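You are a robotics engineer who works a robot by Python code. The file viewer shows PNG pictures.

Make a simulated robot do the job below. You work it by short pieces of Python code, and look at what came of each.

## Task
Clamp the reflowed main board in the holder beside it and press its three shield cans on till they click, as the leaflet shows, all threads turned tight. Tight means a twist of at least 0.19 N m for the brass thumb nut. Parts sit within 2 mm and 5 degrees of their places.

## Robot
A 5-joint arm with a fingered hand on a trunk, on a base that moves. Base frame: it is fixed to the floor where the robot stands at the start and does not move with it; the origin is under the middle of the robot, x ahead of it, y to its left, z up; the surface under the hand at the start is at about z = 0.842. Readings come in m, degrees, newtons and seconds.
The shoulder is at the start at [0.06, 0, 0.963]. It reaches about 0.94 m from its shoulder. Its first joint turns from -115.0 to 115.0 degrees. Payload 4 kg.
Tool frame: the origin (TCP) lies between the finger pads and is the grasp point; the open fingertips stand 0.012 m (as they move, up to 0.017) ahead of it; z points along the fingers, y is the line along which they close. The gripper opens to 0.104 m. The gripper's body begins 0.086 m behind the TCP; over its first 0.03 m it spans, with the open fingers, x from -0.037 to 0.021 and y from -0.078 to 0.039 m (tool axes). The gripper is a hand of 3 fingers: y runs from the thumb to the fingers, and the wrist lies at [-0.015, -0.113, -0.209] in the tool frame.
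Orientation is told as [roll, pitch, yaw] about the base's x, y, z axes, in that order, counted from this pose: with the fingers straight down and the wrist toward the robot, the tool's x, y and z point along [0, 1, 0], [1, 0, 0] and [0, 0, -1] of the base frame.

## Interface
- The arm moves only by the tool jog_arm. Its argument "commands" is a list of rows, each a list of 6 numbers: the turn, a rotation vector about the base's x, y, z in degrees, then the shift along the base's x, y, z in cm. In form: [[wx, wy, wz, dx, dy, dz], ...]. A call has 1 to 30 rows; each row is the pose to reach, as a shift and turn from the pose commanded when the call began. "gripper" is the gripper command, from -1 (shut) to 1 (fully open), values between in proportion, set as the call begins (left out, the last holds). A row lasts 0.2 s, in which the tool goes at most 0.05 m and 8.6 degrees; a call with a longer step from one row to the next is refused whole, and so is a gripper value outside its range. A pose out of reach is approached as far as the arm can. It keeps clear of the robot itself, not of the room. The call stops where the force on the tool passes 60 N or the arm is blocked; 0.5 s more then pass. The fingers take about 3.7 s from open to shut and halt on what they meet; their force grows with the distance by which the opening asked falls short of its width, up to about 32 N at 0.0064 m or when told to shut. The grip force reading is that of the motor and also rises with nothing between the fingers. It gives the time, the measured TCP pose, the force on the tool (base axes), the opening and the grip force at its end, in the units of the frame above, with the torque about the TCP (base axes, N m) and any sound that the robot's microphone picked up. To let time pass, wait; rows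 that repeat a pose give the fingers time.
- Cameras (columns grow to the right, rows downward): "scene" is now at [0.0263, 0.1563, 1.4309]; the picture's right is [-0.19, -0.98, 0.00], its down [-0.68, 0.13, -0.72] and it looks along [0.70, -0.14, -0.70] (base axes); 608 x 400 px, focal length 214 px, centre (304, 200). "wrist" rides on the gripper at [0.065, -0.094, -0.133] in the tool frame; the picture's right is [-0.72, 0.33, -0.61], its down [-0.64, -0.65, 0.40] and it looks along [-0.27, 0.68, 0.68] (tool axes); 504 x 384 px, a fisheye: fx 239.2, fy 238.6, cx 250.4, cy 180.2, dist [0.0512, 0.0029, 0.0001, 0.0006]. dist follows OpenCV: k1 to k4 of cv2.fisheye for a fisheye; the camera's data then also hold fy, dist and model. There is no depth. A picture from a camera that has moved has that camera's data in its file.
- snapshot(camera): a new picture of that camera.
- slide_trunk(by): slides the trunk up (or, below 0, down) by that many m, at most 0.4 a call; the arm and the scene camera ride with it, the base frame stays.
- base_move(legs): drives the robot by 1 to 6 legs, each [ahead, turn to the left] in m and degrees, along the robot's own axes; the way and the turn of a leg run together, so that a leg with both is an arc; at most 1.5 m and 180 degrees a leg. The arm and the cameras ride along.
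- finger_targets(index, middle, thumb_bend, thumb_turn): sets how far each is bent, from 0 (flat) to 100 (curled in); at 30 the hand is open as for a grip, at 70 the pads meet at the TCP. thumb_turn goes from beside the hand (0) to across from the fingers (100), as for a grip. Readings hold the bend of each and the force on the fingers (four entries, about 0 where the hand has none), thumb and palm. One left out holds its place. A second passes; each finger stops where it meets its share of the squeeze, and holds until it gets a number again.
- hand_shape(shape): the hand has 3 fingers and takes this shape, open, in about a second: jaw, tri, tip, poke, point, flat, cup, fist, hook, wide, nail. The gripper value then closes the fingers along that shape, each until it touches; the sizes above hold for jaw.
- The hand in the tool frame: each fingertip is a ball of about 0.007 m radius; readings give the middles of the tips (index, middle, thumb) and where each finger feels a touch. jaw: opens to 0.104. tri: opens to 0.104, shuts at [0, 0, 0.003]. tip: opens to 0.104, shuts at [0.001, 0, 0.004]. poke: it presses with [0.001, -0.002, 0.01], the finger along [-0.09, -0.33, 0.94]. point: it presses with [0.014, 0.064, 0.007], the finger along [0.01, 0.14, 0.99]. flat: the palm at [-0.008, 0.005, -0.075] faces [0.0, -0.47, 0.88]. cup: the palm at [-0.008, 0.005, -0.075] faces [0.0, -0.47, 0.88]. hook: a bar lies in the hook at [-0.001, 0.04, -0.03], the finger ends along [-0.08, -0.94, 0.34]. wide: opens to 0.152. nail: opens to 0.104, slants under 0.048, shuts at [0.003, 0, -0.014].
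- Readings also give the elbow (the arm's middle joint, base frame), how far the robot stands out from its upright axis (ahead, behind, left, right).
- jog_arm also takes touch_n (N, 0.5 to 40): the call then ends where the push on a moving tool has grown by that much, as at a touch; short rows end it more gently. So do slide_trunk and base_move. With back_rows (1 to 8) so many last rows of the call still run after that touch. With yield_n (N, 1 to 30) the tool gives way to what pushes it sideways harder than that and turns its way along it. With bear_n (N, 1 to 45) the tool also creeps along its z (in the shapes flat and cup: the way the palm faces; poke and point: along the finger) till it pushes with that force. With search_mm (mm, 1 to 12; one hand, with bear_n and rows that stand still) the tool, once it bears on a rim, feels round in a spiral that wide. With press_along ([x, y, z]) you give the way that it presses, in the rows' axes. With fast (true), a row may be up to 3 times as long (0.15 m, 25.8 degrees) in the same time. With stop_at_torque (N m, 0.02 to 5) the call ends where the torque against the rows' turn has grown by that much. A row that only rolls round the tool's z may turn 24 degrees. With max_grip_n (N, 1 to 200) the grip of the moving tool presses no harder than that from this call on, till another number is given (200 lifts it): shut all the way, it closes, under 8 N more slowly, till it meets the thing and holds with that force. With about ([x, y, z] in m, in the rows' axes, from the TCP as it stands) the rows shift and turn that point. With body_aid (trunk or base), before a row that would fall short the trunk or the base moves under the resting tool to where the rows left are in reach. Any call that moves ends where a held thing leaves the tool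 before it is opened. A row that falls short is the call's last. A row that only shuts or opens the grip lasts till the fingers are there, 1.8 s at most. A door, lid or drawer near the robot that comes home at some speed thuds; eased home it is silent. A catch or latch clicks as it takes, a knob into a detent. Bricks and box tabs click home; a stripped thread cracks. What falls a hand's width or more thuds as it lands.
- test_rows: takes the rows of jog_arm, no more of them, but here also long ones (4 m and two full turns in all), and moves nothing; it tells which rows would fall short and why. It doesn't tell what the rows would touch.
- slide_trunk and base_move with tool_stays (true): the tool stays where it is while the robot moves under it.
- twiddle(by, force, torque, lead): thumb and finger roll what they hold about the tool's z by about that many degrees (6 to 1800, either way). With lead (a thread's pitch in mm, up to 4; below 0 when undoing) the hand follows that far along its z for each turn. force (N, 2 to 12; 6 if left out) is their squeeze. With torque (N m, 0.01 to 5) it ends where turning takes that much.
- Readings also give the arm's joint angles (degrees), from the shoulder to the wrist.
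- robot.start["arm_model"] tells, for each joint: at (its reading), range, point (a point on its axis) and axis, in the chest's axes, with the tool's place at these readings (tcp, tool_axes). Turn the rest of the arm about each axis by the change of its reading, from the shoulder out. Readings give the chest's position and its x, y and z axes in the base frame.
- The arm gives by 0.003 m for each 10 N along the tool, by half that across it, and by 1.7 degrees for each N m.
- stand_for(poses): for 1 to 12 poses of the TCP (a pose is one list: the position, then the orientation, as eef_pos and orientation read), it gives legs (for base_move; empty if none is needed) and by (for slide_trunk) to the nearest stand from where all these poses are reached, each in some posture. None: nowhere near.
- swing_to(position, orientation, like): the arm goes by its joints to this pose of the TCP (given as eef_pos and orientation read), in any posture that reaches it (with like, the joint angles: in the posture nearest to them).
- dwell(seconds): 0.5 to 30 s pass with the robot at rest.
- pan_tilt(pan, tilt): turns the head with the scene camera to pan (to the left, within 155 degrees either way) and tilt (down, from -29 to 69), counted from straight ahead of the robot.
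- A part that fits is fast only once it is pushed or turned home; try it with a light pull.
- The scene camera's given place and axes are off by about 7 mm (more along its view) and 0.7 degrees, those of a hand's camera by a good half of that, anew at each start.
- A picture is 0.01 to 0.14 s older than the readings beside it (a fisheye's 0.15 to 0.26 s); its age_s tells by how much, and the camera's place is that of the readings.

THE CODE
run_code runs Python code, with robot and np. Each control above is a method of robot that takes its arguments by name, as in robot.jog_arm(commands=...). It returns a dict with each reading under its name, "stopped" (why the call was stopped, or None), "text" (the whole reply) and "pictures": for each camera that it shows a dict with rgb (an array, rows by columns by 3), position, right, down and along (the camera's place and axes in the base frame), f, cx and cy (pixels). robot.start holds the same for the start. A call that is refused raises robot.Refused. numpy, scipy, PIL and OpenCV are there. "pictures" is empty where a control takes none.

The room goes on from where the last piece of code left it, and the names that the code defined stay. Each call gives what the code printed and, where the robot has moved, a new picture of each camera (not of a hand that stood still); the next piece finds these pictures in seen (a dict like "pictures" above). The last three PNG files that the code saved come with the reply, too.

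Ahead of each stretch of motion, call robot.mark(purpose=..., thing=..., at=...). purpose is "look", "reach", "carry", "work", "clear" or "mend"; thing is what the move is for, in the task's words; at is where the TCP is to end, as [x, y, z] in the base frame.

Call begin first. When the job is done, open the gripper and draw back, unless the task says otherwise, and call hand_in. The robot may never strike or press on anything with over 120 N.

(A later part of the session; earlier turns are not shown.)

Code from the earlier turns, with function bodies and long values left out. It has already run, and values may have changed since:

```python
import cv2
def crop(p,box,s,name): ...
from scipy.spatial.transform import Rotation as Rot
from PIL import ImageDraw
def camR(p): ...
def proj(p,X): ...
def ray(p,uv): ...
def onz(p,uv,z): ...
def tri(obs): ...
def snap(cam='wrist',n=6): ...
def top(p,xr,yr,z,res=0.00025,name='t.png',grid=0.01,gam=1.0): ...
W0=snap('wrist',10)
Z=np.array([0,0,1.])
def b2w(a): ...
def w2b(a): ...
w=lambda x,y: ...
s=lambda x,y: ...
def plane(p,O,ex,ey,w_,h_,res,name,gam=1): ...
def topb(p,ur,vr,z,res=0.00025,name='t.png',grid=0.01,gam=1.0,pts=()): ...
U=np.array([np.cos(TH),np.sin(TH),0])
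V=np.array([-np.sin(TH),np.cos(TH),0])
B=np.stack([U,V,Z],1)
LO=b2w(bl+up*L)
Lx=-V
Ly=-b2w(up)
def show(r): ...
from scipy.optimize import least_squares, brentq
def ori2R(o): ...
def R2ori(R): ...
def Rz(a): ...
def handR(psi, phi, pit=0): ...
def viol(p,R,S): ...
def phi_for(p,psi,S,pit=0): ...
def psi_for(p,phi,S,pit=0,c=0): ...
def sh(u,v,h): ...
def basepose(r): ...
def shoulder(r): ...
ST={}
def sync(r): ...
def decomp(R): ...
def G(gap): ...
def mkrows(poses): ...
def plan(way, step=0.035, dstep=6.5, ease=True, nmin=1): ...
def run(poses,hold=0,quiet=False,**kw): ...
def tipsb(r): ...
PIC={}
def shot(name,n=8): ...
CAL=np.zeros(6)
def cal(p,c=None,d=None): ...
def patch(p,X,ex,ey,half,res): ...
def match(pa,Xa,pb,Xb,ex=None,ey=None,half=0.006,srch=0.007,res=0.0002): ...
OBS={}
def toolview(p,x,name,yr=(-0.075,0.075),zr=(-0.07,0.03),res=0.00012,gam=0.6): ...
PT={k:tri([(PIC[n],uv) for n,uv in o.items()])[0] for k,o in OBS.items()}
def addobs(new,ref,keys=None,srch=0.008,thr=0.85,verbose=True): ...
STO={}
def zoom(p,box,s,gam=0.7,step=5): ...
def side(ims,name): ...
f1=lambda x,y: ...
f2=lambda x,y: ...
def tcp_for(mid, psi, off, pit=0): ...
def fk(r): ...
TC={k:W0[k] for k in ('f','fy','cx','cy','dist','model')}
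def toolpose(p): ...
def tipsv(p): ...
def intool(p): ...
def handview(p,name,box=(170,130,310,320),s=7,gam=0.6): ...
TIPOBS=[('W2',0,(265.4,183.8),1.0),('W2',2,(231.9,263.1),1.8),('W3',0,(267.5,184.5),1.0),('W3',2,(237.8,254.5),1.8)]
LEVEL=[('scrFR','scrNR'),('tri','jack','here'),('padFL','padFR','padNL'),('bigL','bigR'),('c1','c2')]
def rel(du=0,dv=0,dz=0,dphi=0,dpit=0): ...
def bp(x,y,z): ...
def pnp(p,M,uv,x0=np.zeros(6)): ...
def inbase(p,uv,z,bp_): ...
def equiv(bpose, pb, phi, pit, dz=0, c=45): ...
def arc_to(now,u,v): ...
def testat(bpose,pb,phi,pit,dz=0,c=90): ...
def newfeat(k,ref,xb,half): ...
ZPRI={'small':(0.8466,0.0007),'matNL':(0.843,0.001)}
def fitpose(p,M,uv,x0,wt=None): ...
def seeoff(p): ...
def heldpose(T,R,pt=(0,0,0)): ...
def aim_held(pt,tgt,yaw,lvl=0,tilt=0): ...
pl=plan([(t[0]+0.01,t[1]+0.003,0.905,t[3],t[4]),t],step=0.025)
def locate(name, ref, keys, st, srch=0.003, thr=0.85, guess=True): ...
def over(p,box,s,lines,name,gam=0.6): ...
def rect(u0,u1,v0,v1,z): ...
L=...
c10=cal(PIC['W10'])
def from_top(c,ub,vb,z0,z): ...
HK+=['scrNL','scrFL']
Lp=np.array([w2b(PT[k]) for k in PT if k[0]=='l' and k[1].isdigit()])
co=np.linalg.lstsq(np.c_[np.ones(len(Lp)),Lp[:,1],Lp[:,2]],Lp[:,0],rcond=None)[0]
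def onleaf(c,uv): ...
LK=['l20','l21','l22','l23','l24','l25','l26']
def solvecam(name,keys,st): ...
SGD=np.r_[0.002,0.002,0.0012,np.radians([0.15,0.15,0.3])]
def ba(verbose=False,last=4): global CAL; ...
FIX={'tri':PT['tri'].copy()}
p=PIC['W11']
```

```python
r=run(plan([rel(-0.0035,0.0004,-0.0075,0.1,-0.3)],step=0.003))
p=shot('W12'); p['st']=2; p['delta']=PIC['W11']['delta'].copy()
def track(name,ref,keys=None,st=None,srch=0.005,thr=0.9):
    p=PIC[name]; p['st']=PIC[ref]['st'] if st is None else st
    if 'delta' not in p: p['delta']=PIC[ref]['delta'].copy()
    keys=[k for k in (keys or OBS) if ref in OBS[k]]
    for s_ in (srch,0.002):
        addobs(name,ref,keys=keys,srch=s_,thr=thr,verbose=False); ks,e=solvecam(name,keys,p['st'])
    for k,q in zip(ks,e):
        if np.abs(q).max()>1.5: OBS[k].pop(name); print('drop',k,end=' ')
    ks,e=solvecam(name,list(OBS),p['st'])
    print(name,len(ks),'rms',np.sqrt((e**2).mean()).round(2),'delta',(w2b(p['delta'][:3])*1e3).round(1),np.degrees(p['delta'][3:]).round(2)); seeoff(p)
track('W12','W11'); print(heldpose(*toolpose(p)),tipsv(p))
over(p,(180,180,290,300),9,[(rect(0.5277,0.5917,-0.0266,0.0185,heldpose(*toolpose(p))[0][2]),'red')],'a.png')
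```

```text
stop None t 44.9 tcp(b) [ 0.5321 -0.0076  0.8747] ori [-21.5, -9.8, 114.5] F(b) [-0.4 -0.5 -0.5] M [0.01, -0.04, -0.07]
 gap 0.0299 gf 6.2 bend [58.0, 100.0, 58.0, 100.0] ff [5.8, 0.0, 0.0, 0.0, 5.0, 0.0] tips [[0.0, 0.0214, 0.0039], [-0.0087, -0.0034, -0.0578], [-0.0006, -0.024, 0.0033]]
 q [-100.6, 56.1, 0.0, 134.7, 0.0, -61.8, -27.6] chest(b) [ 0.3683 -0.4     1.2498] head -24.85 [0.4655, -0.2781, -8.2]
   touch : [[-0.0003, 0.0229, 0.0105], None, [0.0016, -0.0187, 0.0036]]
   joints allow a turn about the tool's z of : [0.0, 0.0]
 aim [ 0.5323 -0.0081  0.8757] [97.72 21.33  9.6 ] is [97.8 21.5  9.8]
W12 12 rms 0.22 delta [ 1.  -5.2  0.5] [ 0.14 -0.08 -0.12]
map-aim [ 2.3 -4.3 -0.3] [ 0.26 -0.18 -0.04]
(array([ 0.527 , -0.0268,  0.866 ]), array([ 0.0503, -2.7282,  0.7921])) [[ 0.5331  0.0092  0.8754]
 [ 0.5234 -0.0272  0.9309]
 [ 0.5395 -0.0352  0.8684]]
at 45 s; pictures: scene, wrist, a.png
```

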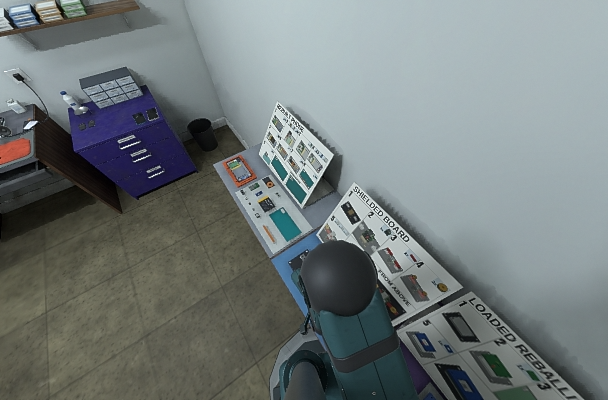

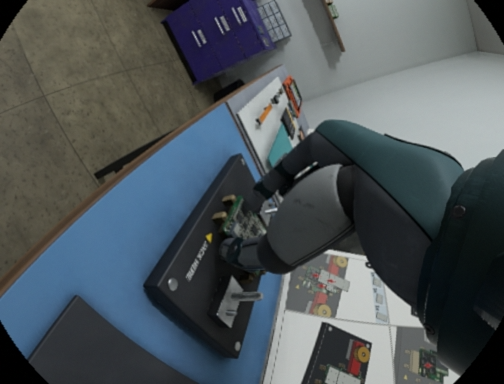

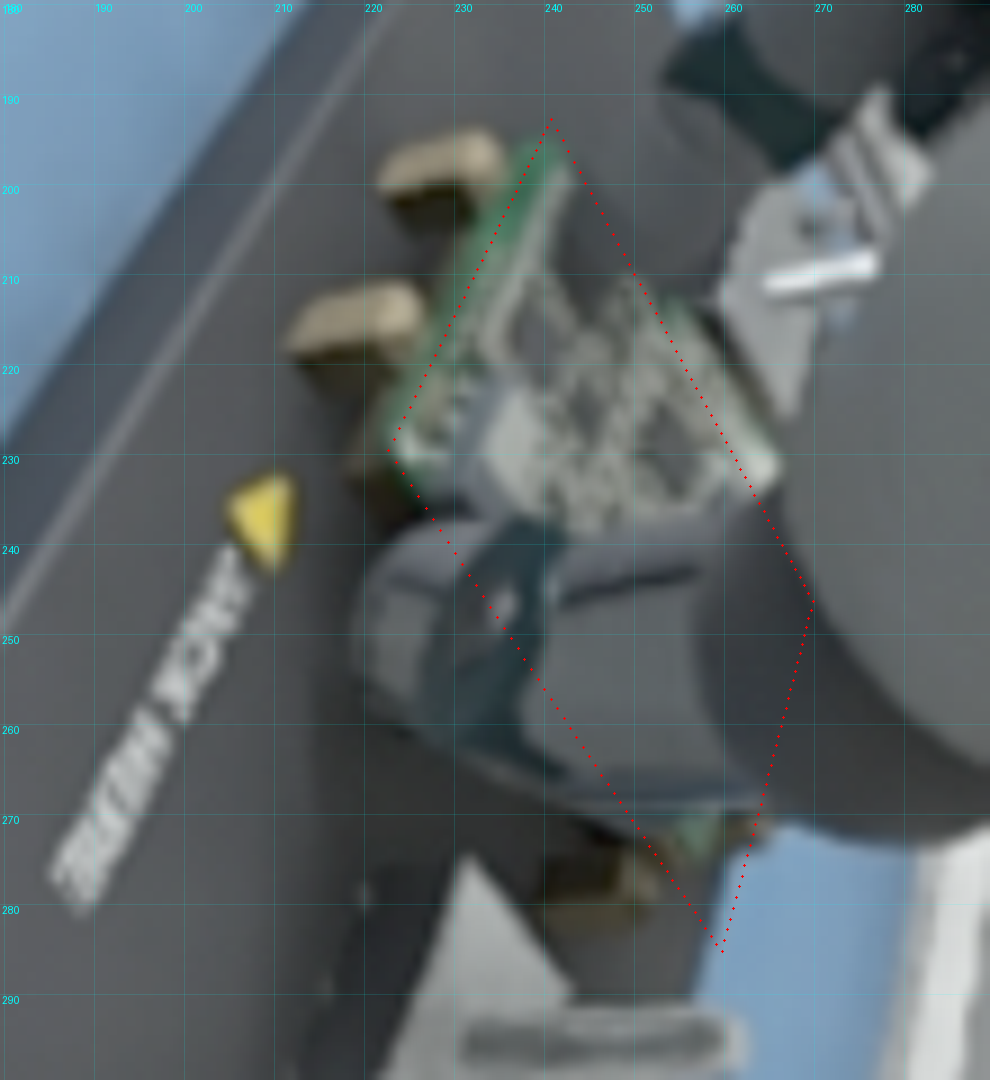

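```python
pl=plan([rel(0.0014,0.0007,-0.0003,-0.3,0)],ease=False)
p0,Rr=pl[-1]; pl+=[(p0-Z*0.0006*i,Rr) for i in range(1,10)]
r=run(pl,touch_n=1.5)
p=shot('W13'); track('W13','W11'); print(heldpose(*toolpose(p)),tipsv(p))
over(p,(190,180,300,300),9,[(rect(0.5277,0.5917,-0.0266,0.0185,0.8637),'red')],'a.png')
```

```text
(synced)
stop stopped in row 5: the force on the tool changed by as much as was asked; the commanded pose now lies on the row's line, as far along as the tool got t 46.4 tcp(b) [ 0.534  -0.0064  0.8738] ori [-21.1, -9.4, 114.1] F(b) [-0.3 -0.   1.2] M [0.02, 0.0, 0.0]
 gap 0.0299 gf 6.3 bend [58.0, 100.0, 58.0, 100.0] ff [6.3, 0.0, 0.0, 0.0, 5.2, 0.0] tips [[0.0, 0.0214, 0.0039], [-0.0087, -0.0034, -0.0578], [0.0013, -0.0243, 0.0031]]
 q [-100.4, 56.0, 0.0, 134.4, 0.0, -60.8, -27.3] chest(b) [ 0.3683 -0.4001  1.2498] head -24.85 [0.4655, -0.2781, -8.2]
   touch : [[0.0003, 0.0235, 0.0111], None, [0.0023, -0.0186, 0.0041]]
   joints allow a turn about the tool's z of : [0.0, 0.0]
   stopped in row 5 : the force on the tool changed by as much as was asked; the commanded pose now lies on the row's line, as far along as the tool got
 aim [ 0.5337 -0.0074  0.87  ] [97.27 21.03  9.6 ] is [97.4 21.1  9.4]
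W13 12 rms 0.2 delta [ 1.1 -3.4 -1.3] [ 0.06 -0.13 -0.07]
map-aim [ 1.6 -4.9 -0.4] [ 0.17  0.03 -0.11]
(array([ 0.5278, -0.0257,  0.8642]), array([-0.2594, -2.3196,  0.4541])) [[ 0.5342  0.0104  0.8734]
 [ 0.5246 -0.0257  0.9291]
 [ 0.5384 -0.0346  0.8661]]
at 46 s; pictures: scene, wrist, a.png
```

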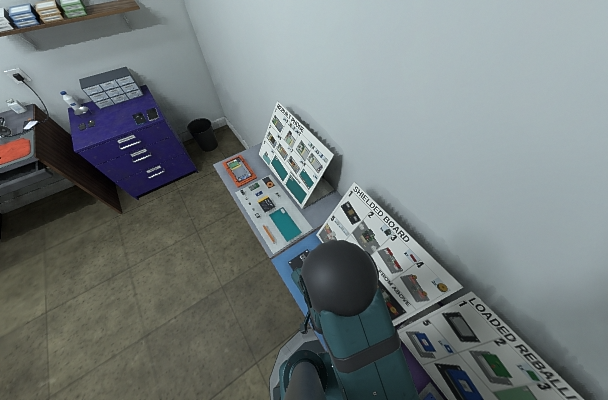

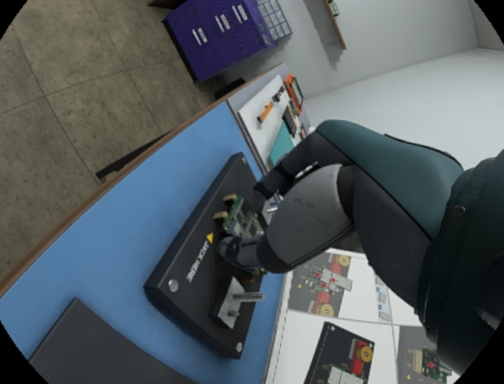

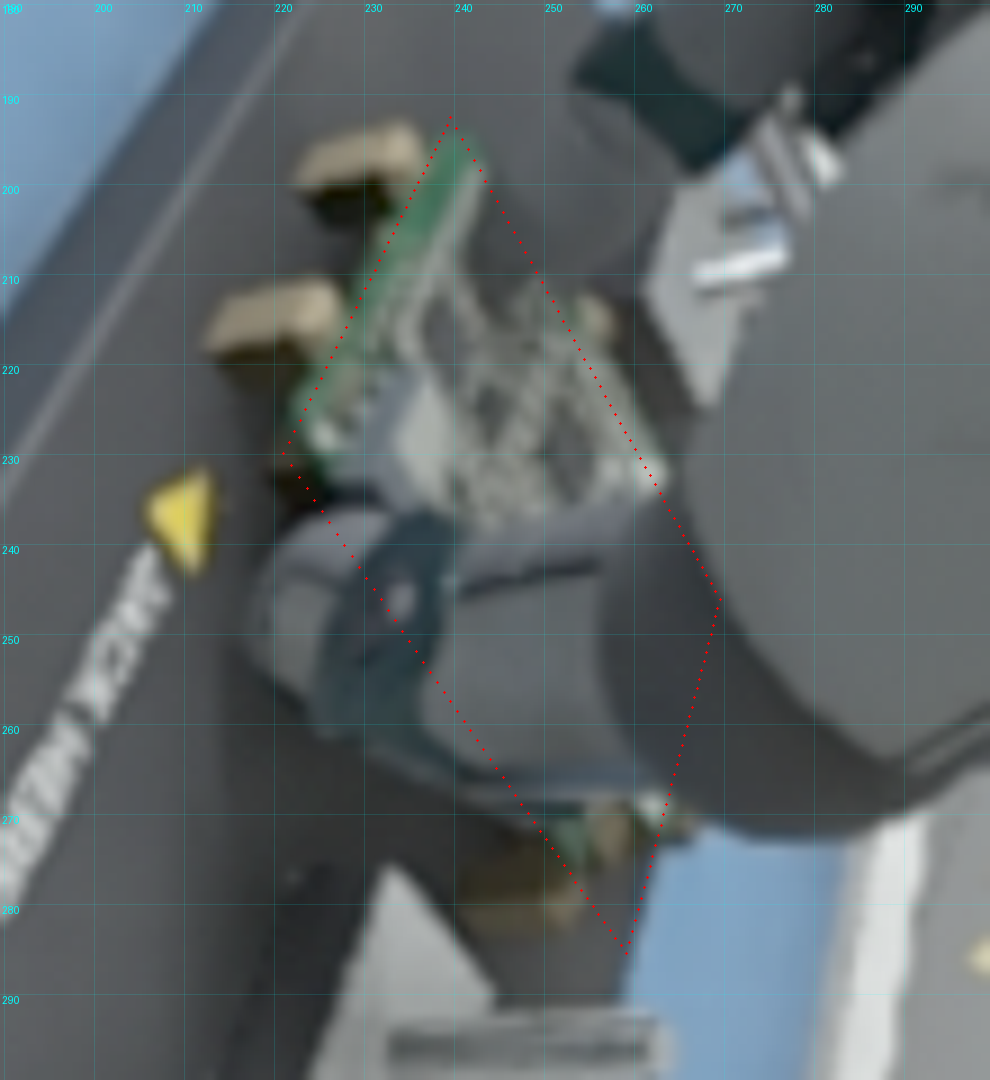

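```python
robot.mark(purpose="clear",thing="main board",at=list(b2w([0.57,-0.005,0.925])))
r=run(plan([rel(0,0,0.0003)]),hold=2,gripper=G(0.052))
r=run(plan([rel(0,0,0.025),rel(0.04,0.0,0.055,-12,-9.4)],step=0.02))
p=shot('W14'); p['delta']=PIC['W13']['delta'].copy(); track('W14','W10',[k for k in HK+LK if not k.startswith('pad')],srch=0.007)
topb(cal(p),(0.515,0.605),(-0.045,0.04),0.8645,0.00008,'a.png',0.005,0.7)
zoom(p,(90,130,270,310),6).save('b.png')
```

```text
stop None t 47.9 tcp(b) [ 0.5343 -0.0064  0.8739] ori [-21.1, -9.3, 114.1] F(b) [0.2 0.4 1.2] M [-0.04, 0.0, 0.01]
 gap 0.0529 gf 0.0 bend [49.0, 93.0, 50.0, 100.0] ff [0.0, 0.0, 0.1, 0.1, 1.4, 0.0] tips [[-0.0001, 0.0332, 0.0042], [-0.0098, -0.0038, -0.0475], [-0.0003, -0.0354, 0.0029]]
 q [-100.3, 55.9, 0.0, 134.4, 0.0, -60.7, -27.3] chest(b) [ 0.3683 -0.4     1.2498] head -24.85 [0.4655, -0.2781, -8.2]
   mean force : [-0.28, 0.82, 1.61]
   touch : [None, None, [0.0027, -0.0383, 0.012]]
   joints allow a turn about the tool's z of : [0.0, 0.0]
 aim [ 0.534  -0.0064  0.8741] [97.41 21.1   9.4 ] is [97.4 21.1  9.3]
stop None t 49.6 tcp(b) [ 0.5725 -0.0066  0.929 ] ori [-9.0, -0.3, 97.7] F(b) [ 0.2  0.1 -0.4] M [-0.03, -0.01, 0.01]
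 gap 0.0529 gf 0.0 bend [49.0, 93.0, 50.0, 100.0] ff [0.1, 0.0, 0.0, 0.1, 0.0, 0.0] tips [[-0.0001, 0.0332, 0.0042], [-0.009, -0.0041, -0.047], [0.0, -0.034, 0.0029]]
 q [-94.4, 40.3, 0.0, 132.7, 0.0, -31.3, -14.6] chest(b) [ 0.3683 -0.3999  1.2498] head -24.85 [0.4655, -0.2781, -8.2]
   joints allow a turn about the tool's z of : [0.0, 0.0]
 aim [ 0.574  -0.0064  0.9291] [81.3  9.1  0. ] is [81.   9.   0.3]
W14 14 rms 0.13 delta [-0.5 -6.1 -1.8] [ 0.28 -0.62  0.87]
map-aim [-1.9 -4.9 -1.1] [ 0.4  -0.45  0.68]
at 50 s; pictures: scene, wrist, a.png, b.png
```

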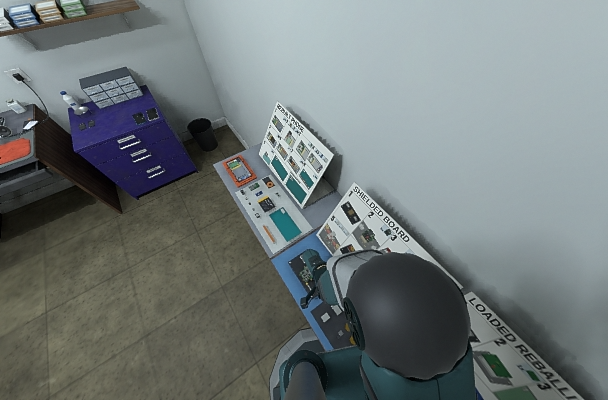

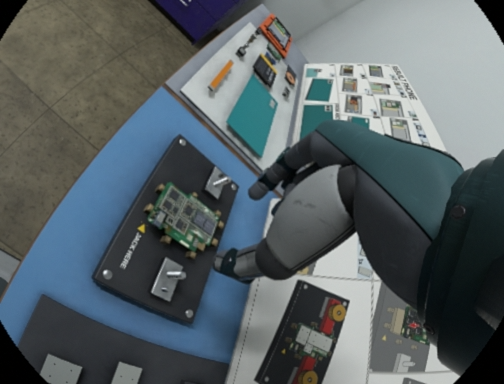

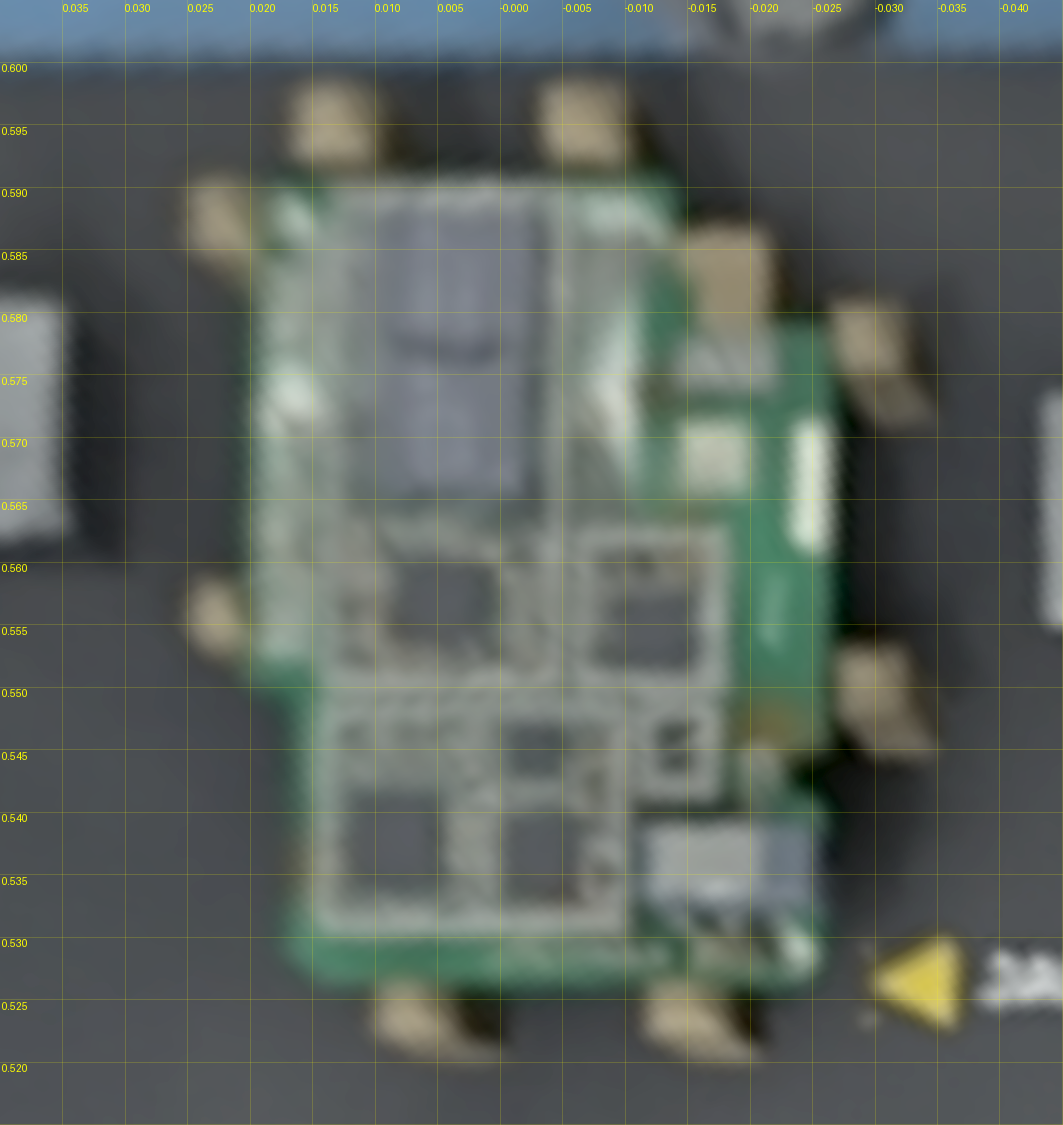

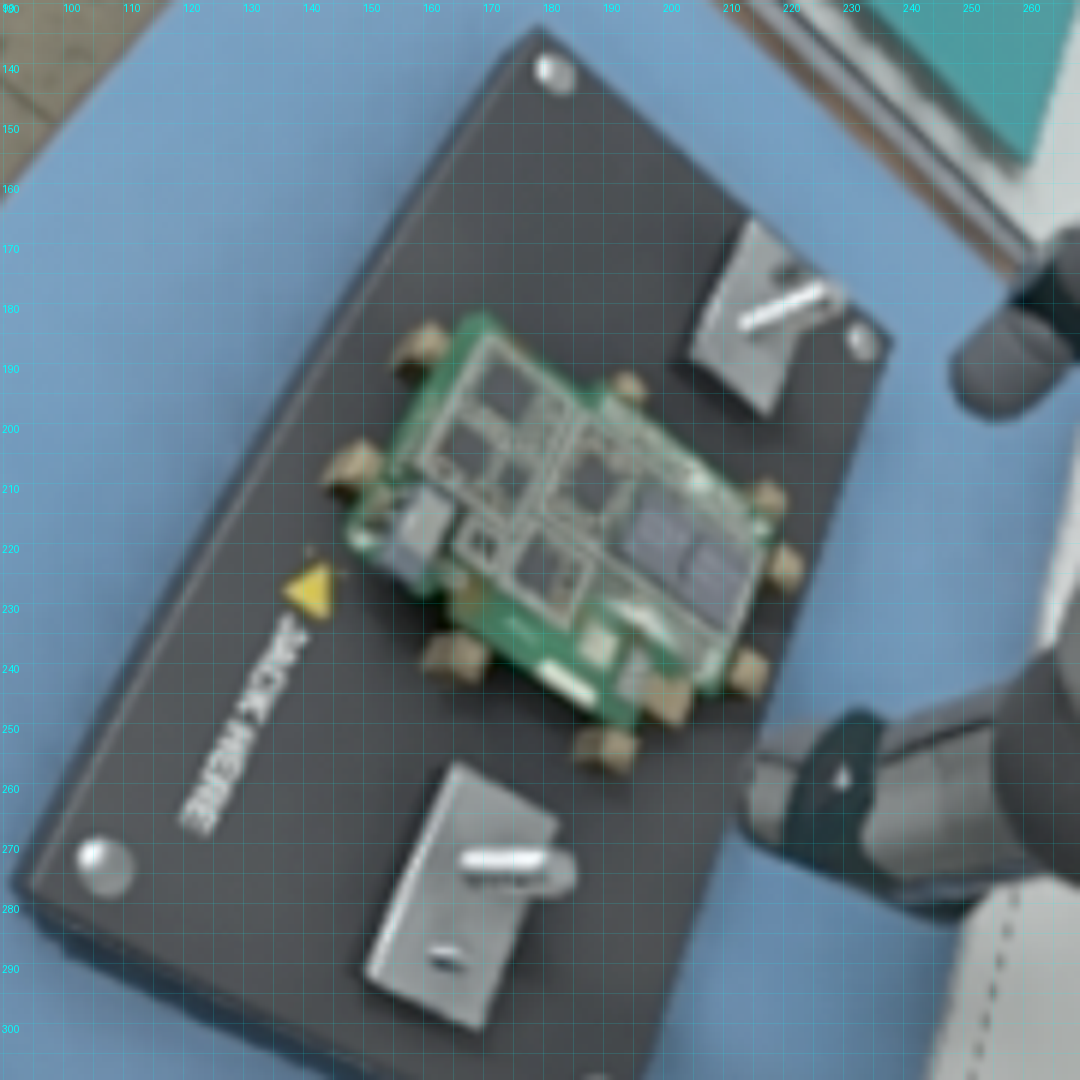

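```python
# board features: heights from the views on its rest
BF={'bA':((0.642,-0.1548,0.854),0.006),'bB':((0.6343,-0.1357,0.854),0.005),'bC':((0.635,-0.1445,0.854),0.004),'bD':((0.646,-0.137,0.854),0.006),'bE':((0.626,-0.154,0.854),0.006),'bF':((0.6235,-0.145,0.854),0.004),'bG':((0.6138,-0.166,0.8535),0.006),'bH':((0.6215,-0.168,0.8535),0.004),'bI':((0.642,-0.177,0.854),0.008),'bJ':((0.652,-0.130,0.854),0.004)}
for k,(x,h) in BF.items(): newfeat(k,'W2',x,h)
for n in ('W0','W1','W3','W5'): addobs(n,'W2',keys=list(BF),srch=0.002,thr=0.85,verbose=False)
BOBS={k:OBS.pop(k) for k in BF}
BP={k:tri([(cal(PIC[n]),uv) for n,uv in o.items()])[0] for k,o in BOBS.items() if len(o)>1}
for k in BP: print(k,w2b(BP[k]),list(BOBS[k]))
BO=np.array([0.612,-0.1265,0.8527])
def bm(X): m=w2b(X)-BO; return np.array([-m[1],m[0],m[2]])
def boardpose(p,x0=np.r_[0.528,-0.0265,0.8637,0,0,0],thr=0.75):
    c=cal(p); x=x0.copy()
    for it in range(2):
        M=[];uv=[];S=[]
        for k,X in BP.items():
            Rb=B@Rot.from_rotvec(x[3:]).as_matrix(); Y=Rb@bm(X)+b2w(x[:3]); res=0.0002; h=BF[k][1]
            T=patch(cal(PIC['W2']),X,-V,U,h,res); I=patch(c,Y,Rb[:,0],Rb[:,1],h+0.003,res)
            m=cv2.matchTemplate(I,T,cv2.TM_CCOEFF_NORMED); _,sc,_,(a,b)=cv2.minMaxLoc(m); n=(m.shape[0]-1)/2
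            S.append((k,round(sc,2),round((a-n)*.2,1),round((b-n)*.2,1)))
            if sc>thr: M.append(bm(X)); uv.append(proj(c,Y+Rb[:,0]*(a-n)*res+Rb[:,1]*(b-n)*res))
        if it==0: print(S)
        x=fitpose(c,np.array(M),np.array(uv),x)
    print(x[:3],np.degrees(x[3:])); return x,np.array(M),np.array(uv)
bx14=boardpose(PIC['W14'])
topb(cal(PIC['W10']),(0.515,0.605),(-0.045,0.04),0.8645,0.00008,'a.png',0.005,0.7)
topb(cal(PIC['W0']),(0.60,0.67),(-0.20,-0.115),0.8527,0.00008,'b.png',0.005,0.7)
```

```text
bA [ 0.6425 -0.1552  0.8536] ['W2', 'W0', 'W1', 'W3', 'W5']
bB [ 0.6342 -0.1356  0.8542] ['W2', 'W0', 'W1', 'W3', 'W5']
bC [ 0.6357 -0.1453  0.853 ] ['W2', 'W0', 'W1', 'W3', 'W5']
bD [ 0.6466 -0.1373  0.8534] ['W2', 'W0', 'W1', 'W3', 'W5']
bE [ 0.6267 -0.1547  0.8531] ['W2', 'W0', 'W1']
bF [ 0.6226 -0.1442  0.8552] ['W2', 'W1']
bG [ 0.6142 -0.1664  0.8529] ['W2', 'W0', 'W1']
bH [ 0.6221 -0.1685  0.8529] ['W2', 'W0', 'W1']
bI [ 0.644  -0.179   0.8518] ['W2', 'W1']
bJ [ 0.652  -0.1301  0.8538] ['W2', 'W0', 'W1', 'W3', 'W5']
[('bA', 0.93, -1.4, 0.2), ('bB', 0.94, -1.4, 0.6), ('bC', 0.94, -1.6, -0.2), ('bD', 0.97, -1.6, 0.6), ('bE', 0.88, -1.6, 0.0), ('bF', 0.89, -1.2, 0.8), ('bG', 0.99, -1.6, -0.2), ('bH', 0.99, -1.8, -0.2), ('bI', 0.57, -2.4, 2.2), ('bJ', 0.99, -1.2, 0.8)]
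res [-0.3  0.1  0.1 -0.   0.3 -0.4  0.1  0.2  0.1 -0.1 -0.3  0.2 -0.  -0.1  0.   0.1 -0.2 -0. ]
res [-0.2  0.1 -0.  -0.1  0.3 -0.3  0.1  0.2  0.2 -0.  -0.2  0.2 -0.  -0.1 -0.1  0.1 -0.2 -0.1]
[ 0.5255 -0.0269  0.8672] [-1.628   2.4889 -0.7443]
at 50 s; pictures: a.png, b.png
```

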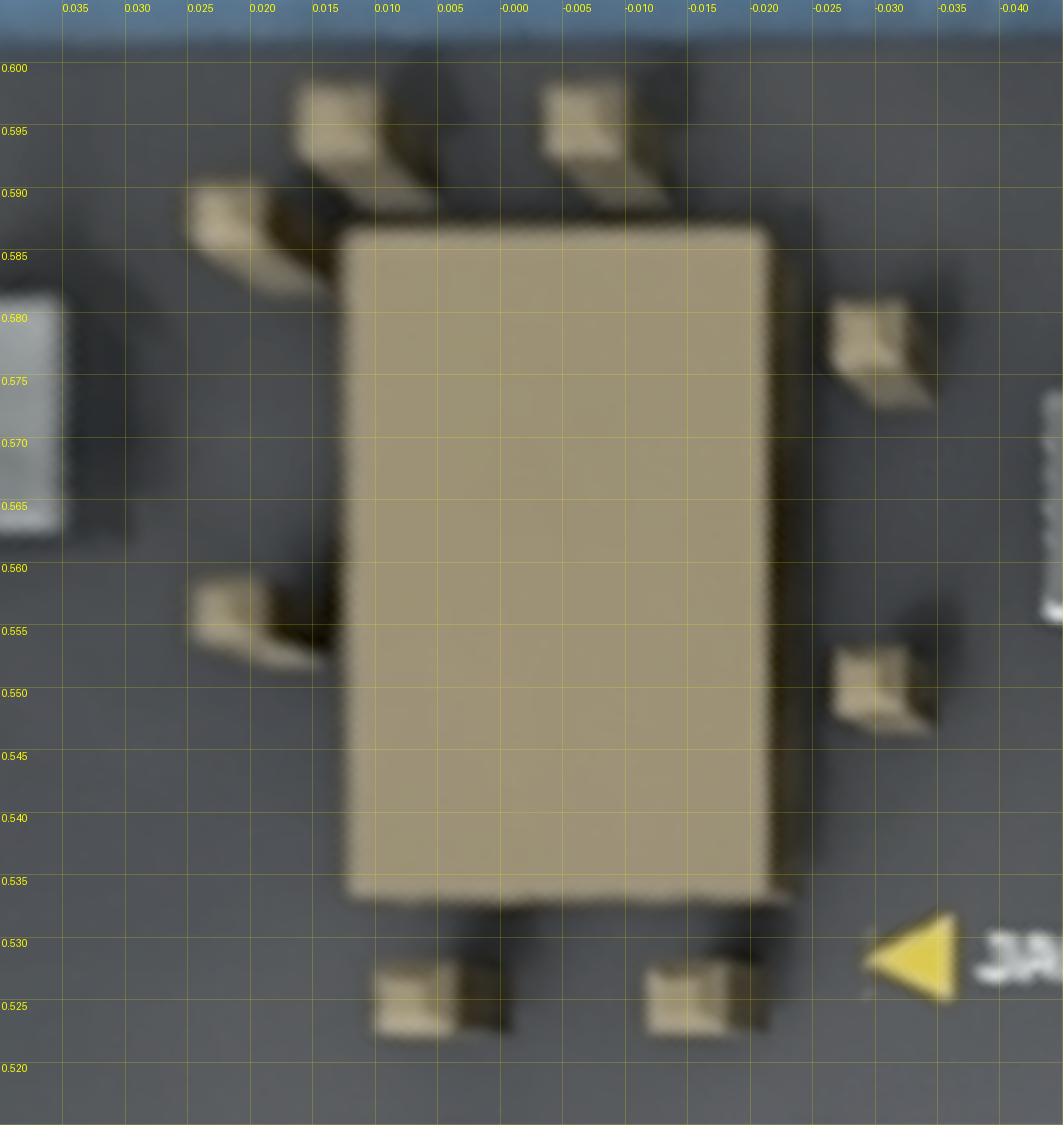

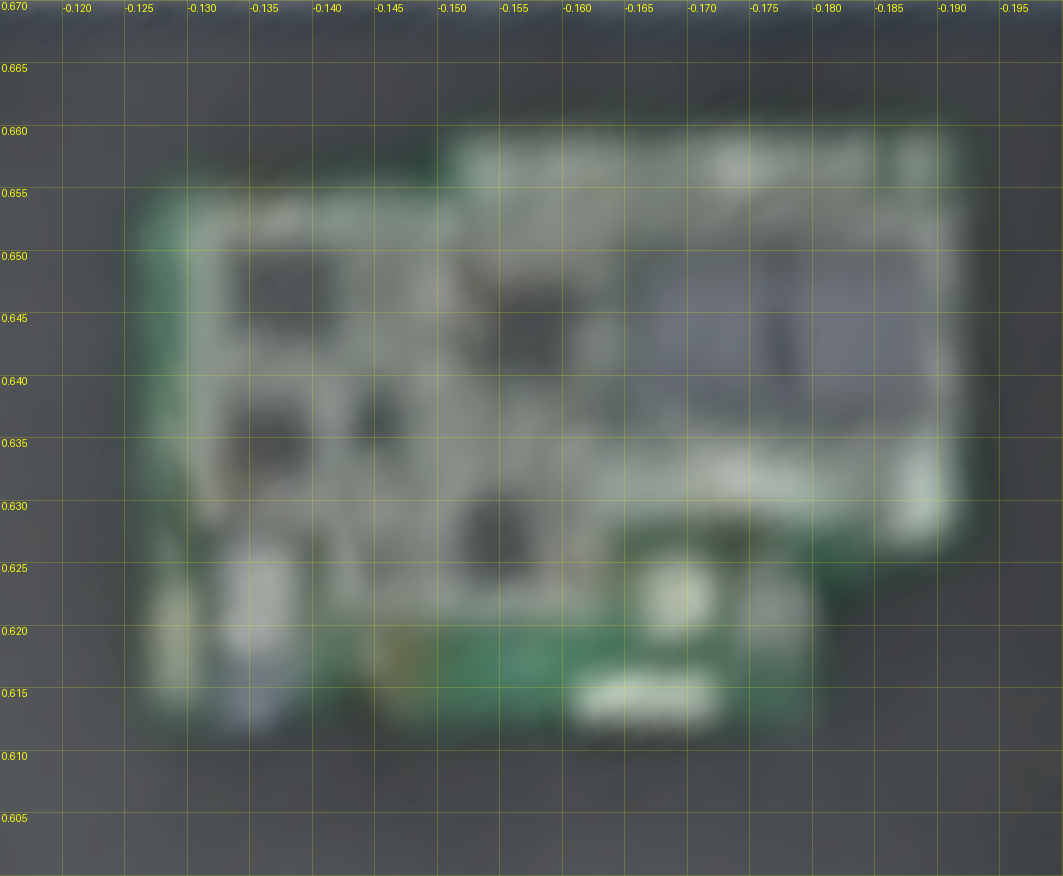

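```python
robot.mark(purpose="mend",thing="main board",at=list(b2w([0.52,-0.033,0.873])))
def tip_goal(tgt,f,phi,pit=0,dp=None,off=None):
    dp=w2b(ST['dp']) if dp is None else np.array(dp); off=np.array(ST['r']['fingertips'][f] if off is None else off); c=decomp(ST['R'])[0]
    X=b2w(np.array(tgt)-dp); p=X.copy()
    for _ in range(4): c=psi_for(p,phi,ST['S'],pit,c); p=X-handR(c,phi,pit)@off
    return (*w2b(p),phi,pit)
t=tip_goal((0.511,-0.005,0.871),0,9,0,dp=(0.002,-0.0045,-0.0003)); print(t)
pl=plan([(t[0]+0.003,t[1],0.895,9,0),t],step=0.025); print(robot.test_rows(commands=mkrows(pl))['text'])
```

```text
(np.float64(0.5075044321416939), np.float64(-0.033674907697350105), np.float64(0.8754326475839955), 9, 0)
every row is in reach
fingertips at the last pose, as now bent (base frame): [[0.487, 0.145, 0.872], [0.498, 0.109, 0.924], [0.505, 0.08, 0.873]]
at 50 s; pictures: scene, wrist
```

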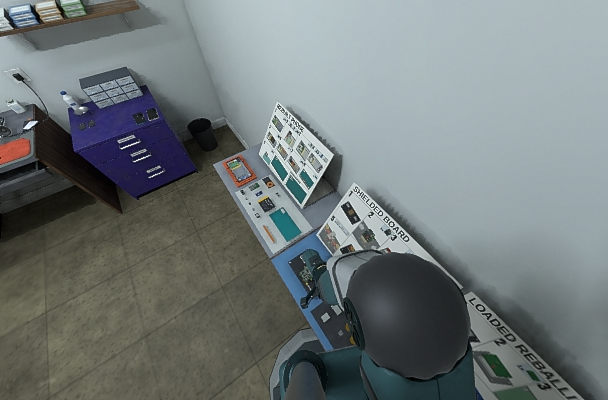

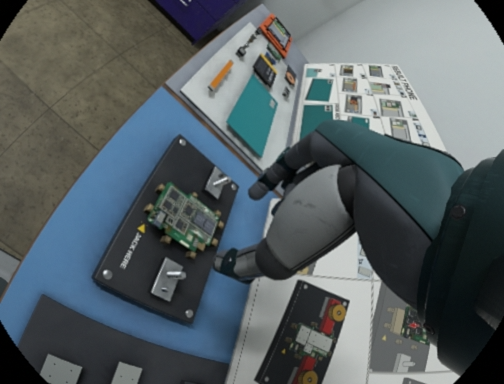

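```python
r=run(pl,hold=1)
p=shot('W15'); p['delta']=PIC['W13']['delta'].copy(); track('W15','W10',['blkR3','blkR4','scrFR','tri','scrNL']+LK,srch=0.008,thr=0.85)
print(tipsv(p),[k for k in OBS if 'W15' in OBS[k]])
over(p,(170,160,320,330),6,[(rect(0.528,0.592,-0.0265,0.019,0.8637),'red'),(rect(0.556,0.5738,-0.0755,-0.0435,0.864),'magenta')],'a.png')
```

```text
stop None t 51.2 tcp(b) [ 0.5052 -0.0346  0.8747] ori [-8.9, -0.4, 105.3] F(b) [-0.3 -0.2 -0.3] M [-0.01, -0.03, 0.0]
 gap 0.0529 gf 0.0 bend [49.0, 93.0, 50.0, 100.0] ff [0.1, 0.0, 0.0, 0.0, 0.0, 0.0] tips [[-0.0001, 0.0332, 0.0042], [-0.009, -0.0041, -0.047], [0.0, -0.034, 0.0029]]
 q [-101.9, 49.9, 0.0, 136.1, 0.0, -44.2, -14.5] chest(b) [ 0.3683 -0.4001  1.2498] head -24.85 [0.4655, -0.2781, -8.2]
   joints allow a turn about the tool's z of : [0.0, 0.0]
 aim [ 0.5075 -0.0337  0.8754] [88.72  9.   -0.  ] is [88.6  8.9  0.4]
W15 7 rms 0.18 delta [ 2.4 -4.1  2.6] [ 0.07 -0.12 -0.04]
map-aim [ 2.5 -4.4  1.9] [ 0.43  0.04 -0.2 ]
[[ 0.5116 -0.0049  0.8734]
 [ 0.5115 -0.0426  0.9251]
 [ 0.5096 -0.0721  0.8742]] ['scrFR', 'tri', 'blkR3', 'blkR4', 'l22', 'l25', 'l26']
at 51 s; pictures: scene, wrist, a.png
```

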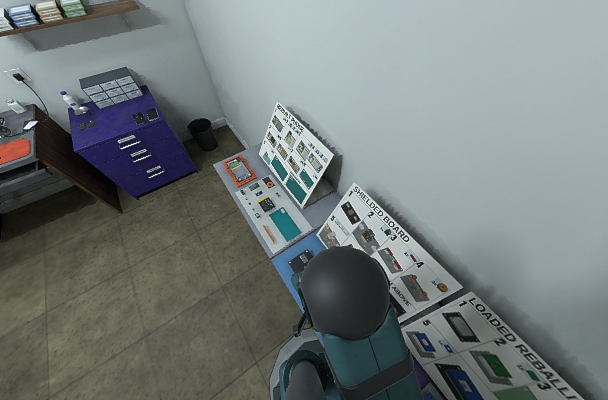

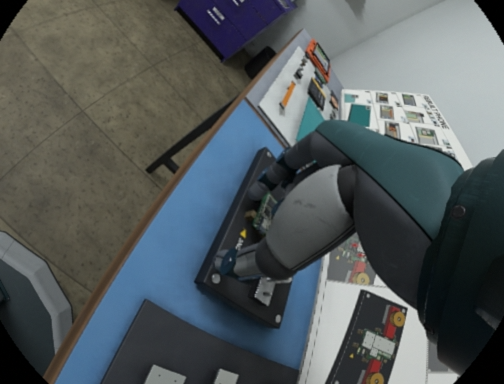

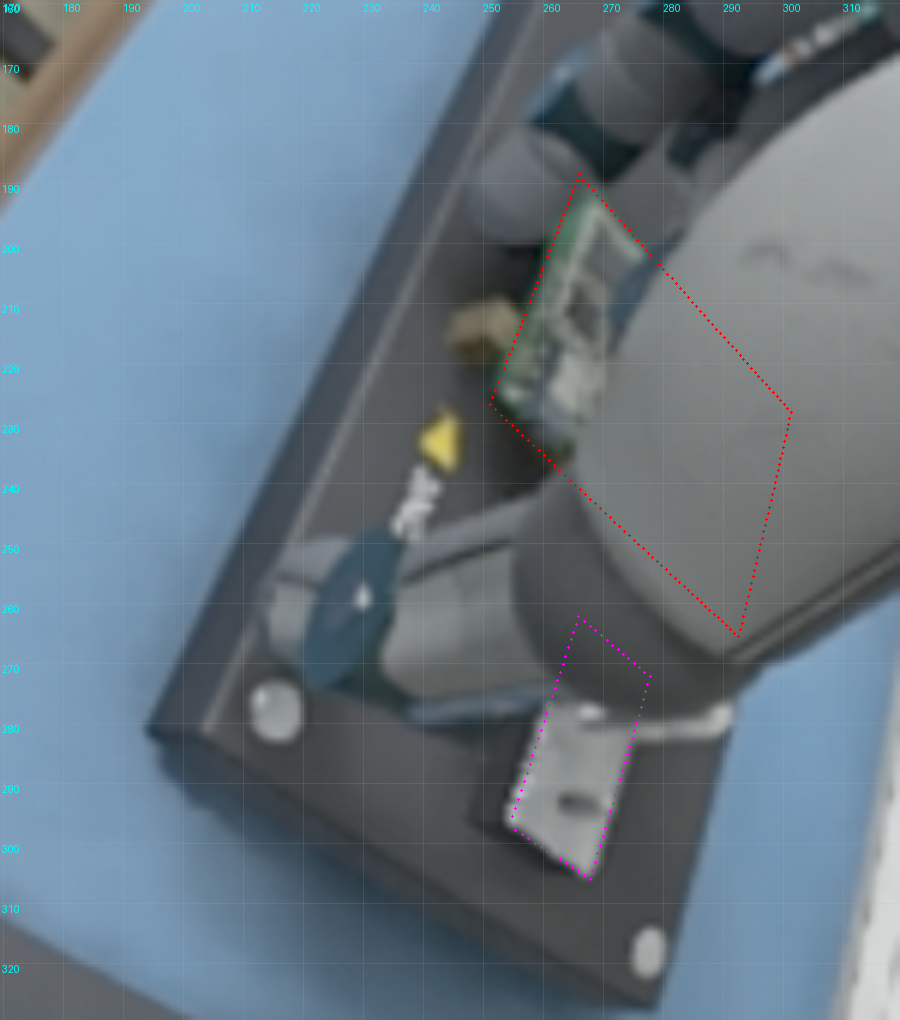

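```python
pl=plan([rel(0.004,0.0007,-0.005)],step=0.003,ease=False)
a=rel(0.004,0.0007,-0.005)
def ext(pl,d,n):
    p0,R=pl[-1] if pl else (ST['p'],ST['R']); psi,ph,pi=decomp(R); out=list(pl)
    for i in range(1,n+1):
        p=p0+b2w(d)*i; psi=psi_for(p,ph,ST['S'],pi,psi); out.append((p,handR(psi,ph,pi)))
    return out
r=run(ext(pl,(0.001,0,0),11),touch_n=1.5)
p=shot('W16'); track('W16','W15',srch=0.005,thr=0.85); print(tipsv(p))
side([topb(cal(PIC[n]),(0.51,0.56),(-0.04,0.03),0.8637,0.0001,None,0.005,0.6) for n in ('W15','W16')],'a.png')
```

```text
(synced)
stop stopped in row 12: the force on the tool changed by as much as was asked; the commanded pose now lies on the row's line, as far along as the tool got t 54.1 tcp(b) [ 0.5184 -0.0333  0.8707] ori [-8.8, -0.2, 103.8] F(b) [-1.1 -0.2  0. ] M [0.02, 0.0, 0.04]
 gap 0.0519 gf 0.0 bend [50.0, 93.0, 50.0, 100.0] ff [0.9, 0.1, 0.0, 0.0, 0.0, 0.1] tips [[-0.0001, 0.0332, 0.0042], [-0.009, -0.0041, -0.047], [0.0, -0.034, 0.0029]]
 q [-100.4, 50.7, 0.0, 135.1, 0.0, -44.0, -14.5] chest(b) [ 0.3682 -0.4     1.2498] head -24.85 [0.4655, -0.2781, -8.2]
   touch : [[-0.0052, 0.0322, 0.0065], None, None]
   joints allow a turn about the tool's z of : [0.0, 0.0]
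   stopped in row 12 : the force on the tool changed by as much as was asked; the commanded pose now lies on the row's line, as far along as the tool got
 aim [ 0.5225 -0.033   0.8704] [86.68  9.   -0.  ] is [87.1  8.8  0.2]
W16 7 rms 0.2 delta [ 2.2 -3.8 -1.3] [-0.   -0.24  0.04]
map-aim [ 1.2 -3.6  0.1] [-0.03 -0.18  0.02]
[[ 0.522  -0.0038  0.8668]
 [ 0.5209 -0.0412  0.9187]
 [ 0.5183 -0.0709  0.8679]]
at 54 s; pictures: scene, wrist, a.png
```

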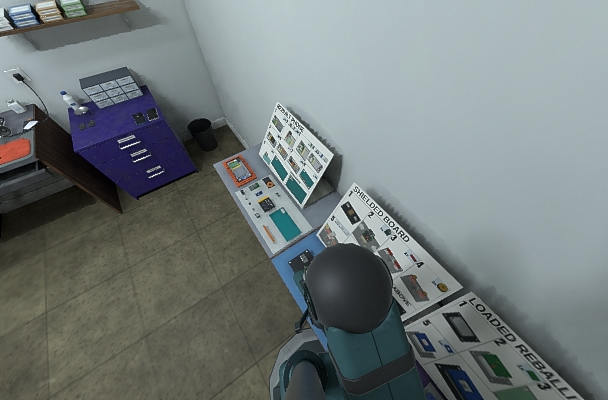

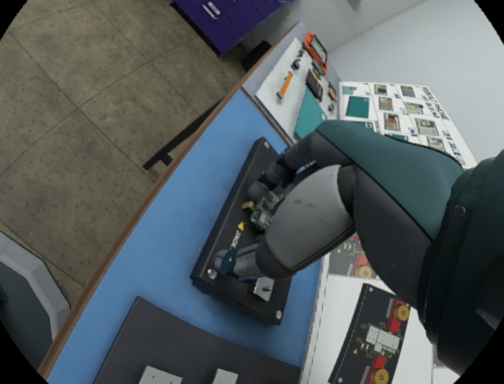

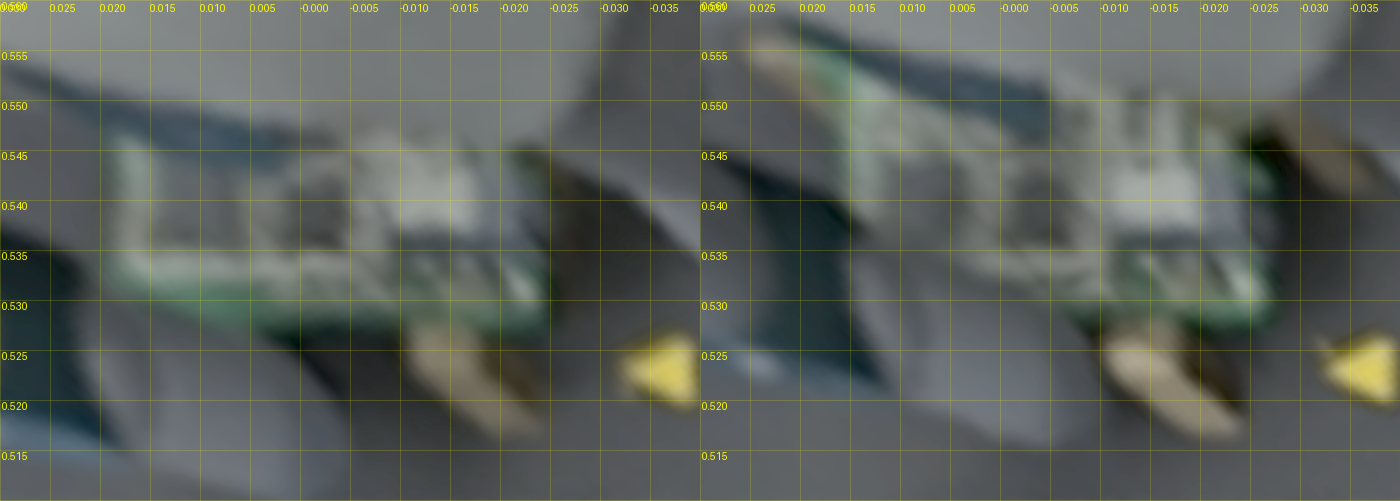

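```python
robot.mark(purpose="clear",thing="main board",at=list(b2w([0.555,-0.01,0.925])))
r=run(plan([rel(-0.003,0,0.006),rel(0.0,0.003,0.03),(0.555,-0.005,0.925,0,0)],step=0.025),hold=1,quiet=True)
p=shot('W17'); p['delta']=PIC['W10']['delta'].copy(); track('W17','W14',srch=0.008,thr=0.85)
bx17=boardpose(p)
topb(cal(p),(0.515,0.605),(-0.045,0.04),0.8645,0.00008,'a.png',0.005,0.7)
```

```text
W17 13 rms 0.17 delta [-0.7 -4.1 -1.1] [-0.19 -0.72  0.67]
map-aim [-0.1 -4.7 -0.9] [-0.34 -0.3   0.33]
[('bA', 0.94, 0.6, -1.0), ('bB', 0.94, 0.4, -1.2), ('bC', 0.91, 0.0, -1.4), ('bD', 0.96, 0.2, -1.2), ('bE', 0.93, 0.2, -1.2), ('bF', 0.9, 0.4, -0.4), ('bG', 0.61, -3.0, -1.0), ('bH', 0.84, -0.2, 0.0), ('bI', 0.54, -0.2, 1.0), ('bJ', 0.99, 0.4, -1.2)]
res [-0.5 -0.2  0.  -0.1  0.4 -0.4  0.1  0.1  0.  -0.5 -0.2  0.4  0.1  0.5 -0.   0.2]
res [-0.4 -0.3  0.1  0.   0.2 -0.4  0.2  0.1  0.  -0.7 -0.2  0.3  0.1  0.6 -0.1  0.3]
[ 0.5303 -0.0257  0.8586] [ 0.313  -1.2683  0.1603]
at 56 s; pictures: scene, wrist, a.png
```

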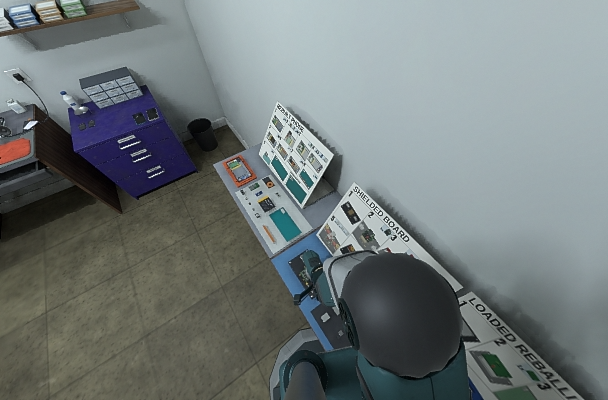

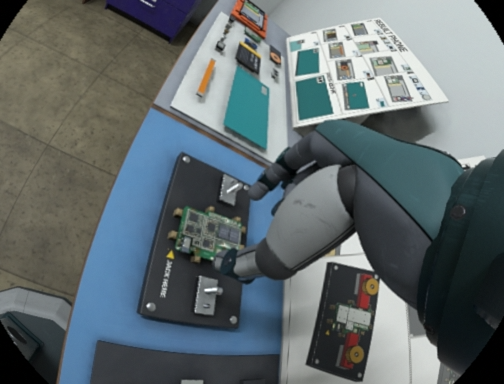

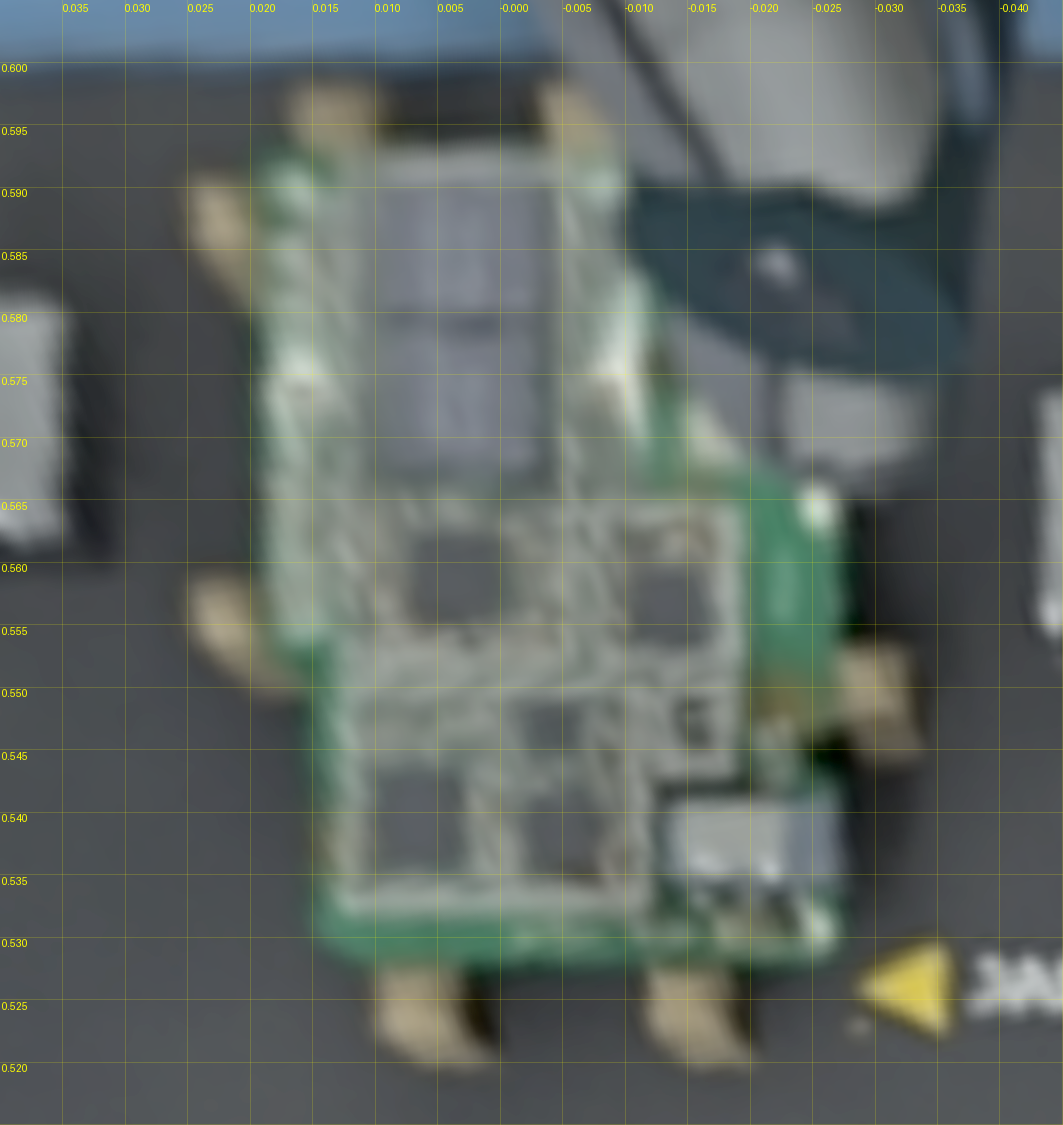

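```python
robot.mark(purpose="reach",thing="right red clamp",at=list(b2w([0.611,-0.255,0.86])))
def endof(now,legs):
    u,v,h=now
    for L,a in legs:
        c=L*np.sinc(np.radians(a/2)/np.pi); m=np.radians(h+a/2); u+=c*np.cos(m); v+=c*np.sin(m); h+=a
    return np.array([u,v,h])
def biarc(now,goal,x0):
    f=lambda x:[[x[0],x[1]],[x[0]*x0[2],goal[2]-now[2]-x[1]]]
    so=least_squares(lambda x:(endof(now,f(x))-goal)[:2]*100,x0[:2],x_scale=[0.1,10]); return [[float(a),float(b)] for a,b in f(so.x)]
now=basepose(ST['r']); legs=biarc(now,np.array([0.135,-0.208,-90]),[-0.16,0,1]); print(legs,endof(now,legs))
r=robot.base_move(legs=legs); print(r['stopped'],r.get('cut short'))
r=robot.hand_shape(shape='jaw'); sync(r); show(r)
print(psi_for(b2w([0.611,-0.254,0.86]),0,ST['S']))
```

```text
[[-0.16204671186173342, 2.3940257230502437], [-0.16204671186173342, -67.54771752022077]] [  0.135  -0.208 -90.   ]
None None
stop None t 61.2 tcp(b) [ 0.572  -0.2109  0.9253] ori [0.1, 0.0, 22.3] F(b) [-0.5 -0.2  1.4] M [0.03, 0.0, -0.02]
 gap 0.0941 gf 0.0 bend [32.0, 34.0, 34.0, 98.0] ff [0.0, 0.0, 0.1, 0.1, 0.1, 0.0] tips [[0.0055, 0.0568, 0.0031], [-0.0114, 0.0527, 0.0038], [-0.0003, -0.0588, 0.0022]]
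 q [-95.4, 40.9, 0.0, 132.8, 0.0, -30.7, 0.2] chest(b) [ 0.1348 -0.2086  1.2504] head -89.73 [0.1895, -0.1622, -73.1]
-0.04304695323272444
at 61 s; pictures: scene, wrist
```

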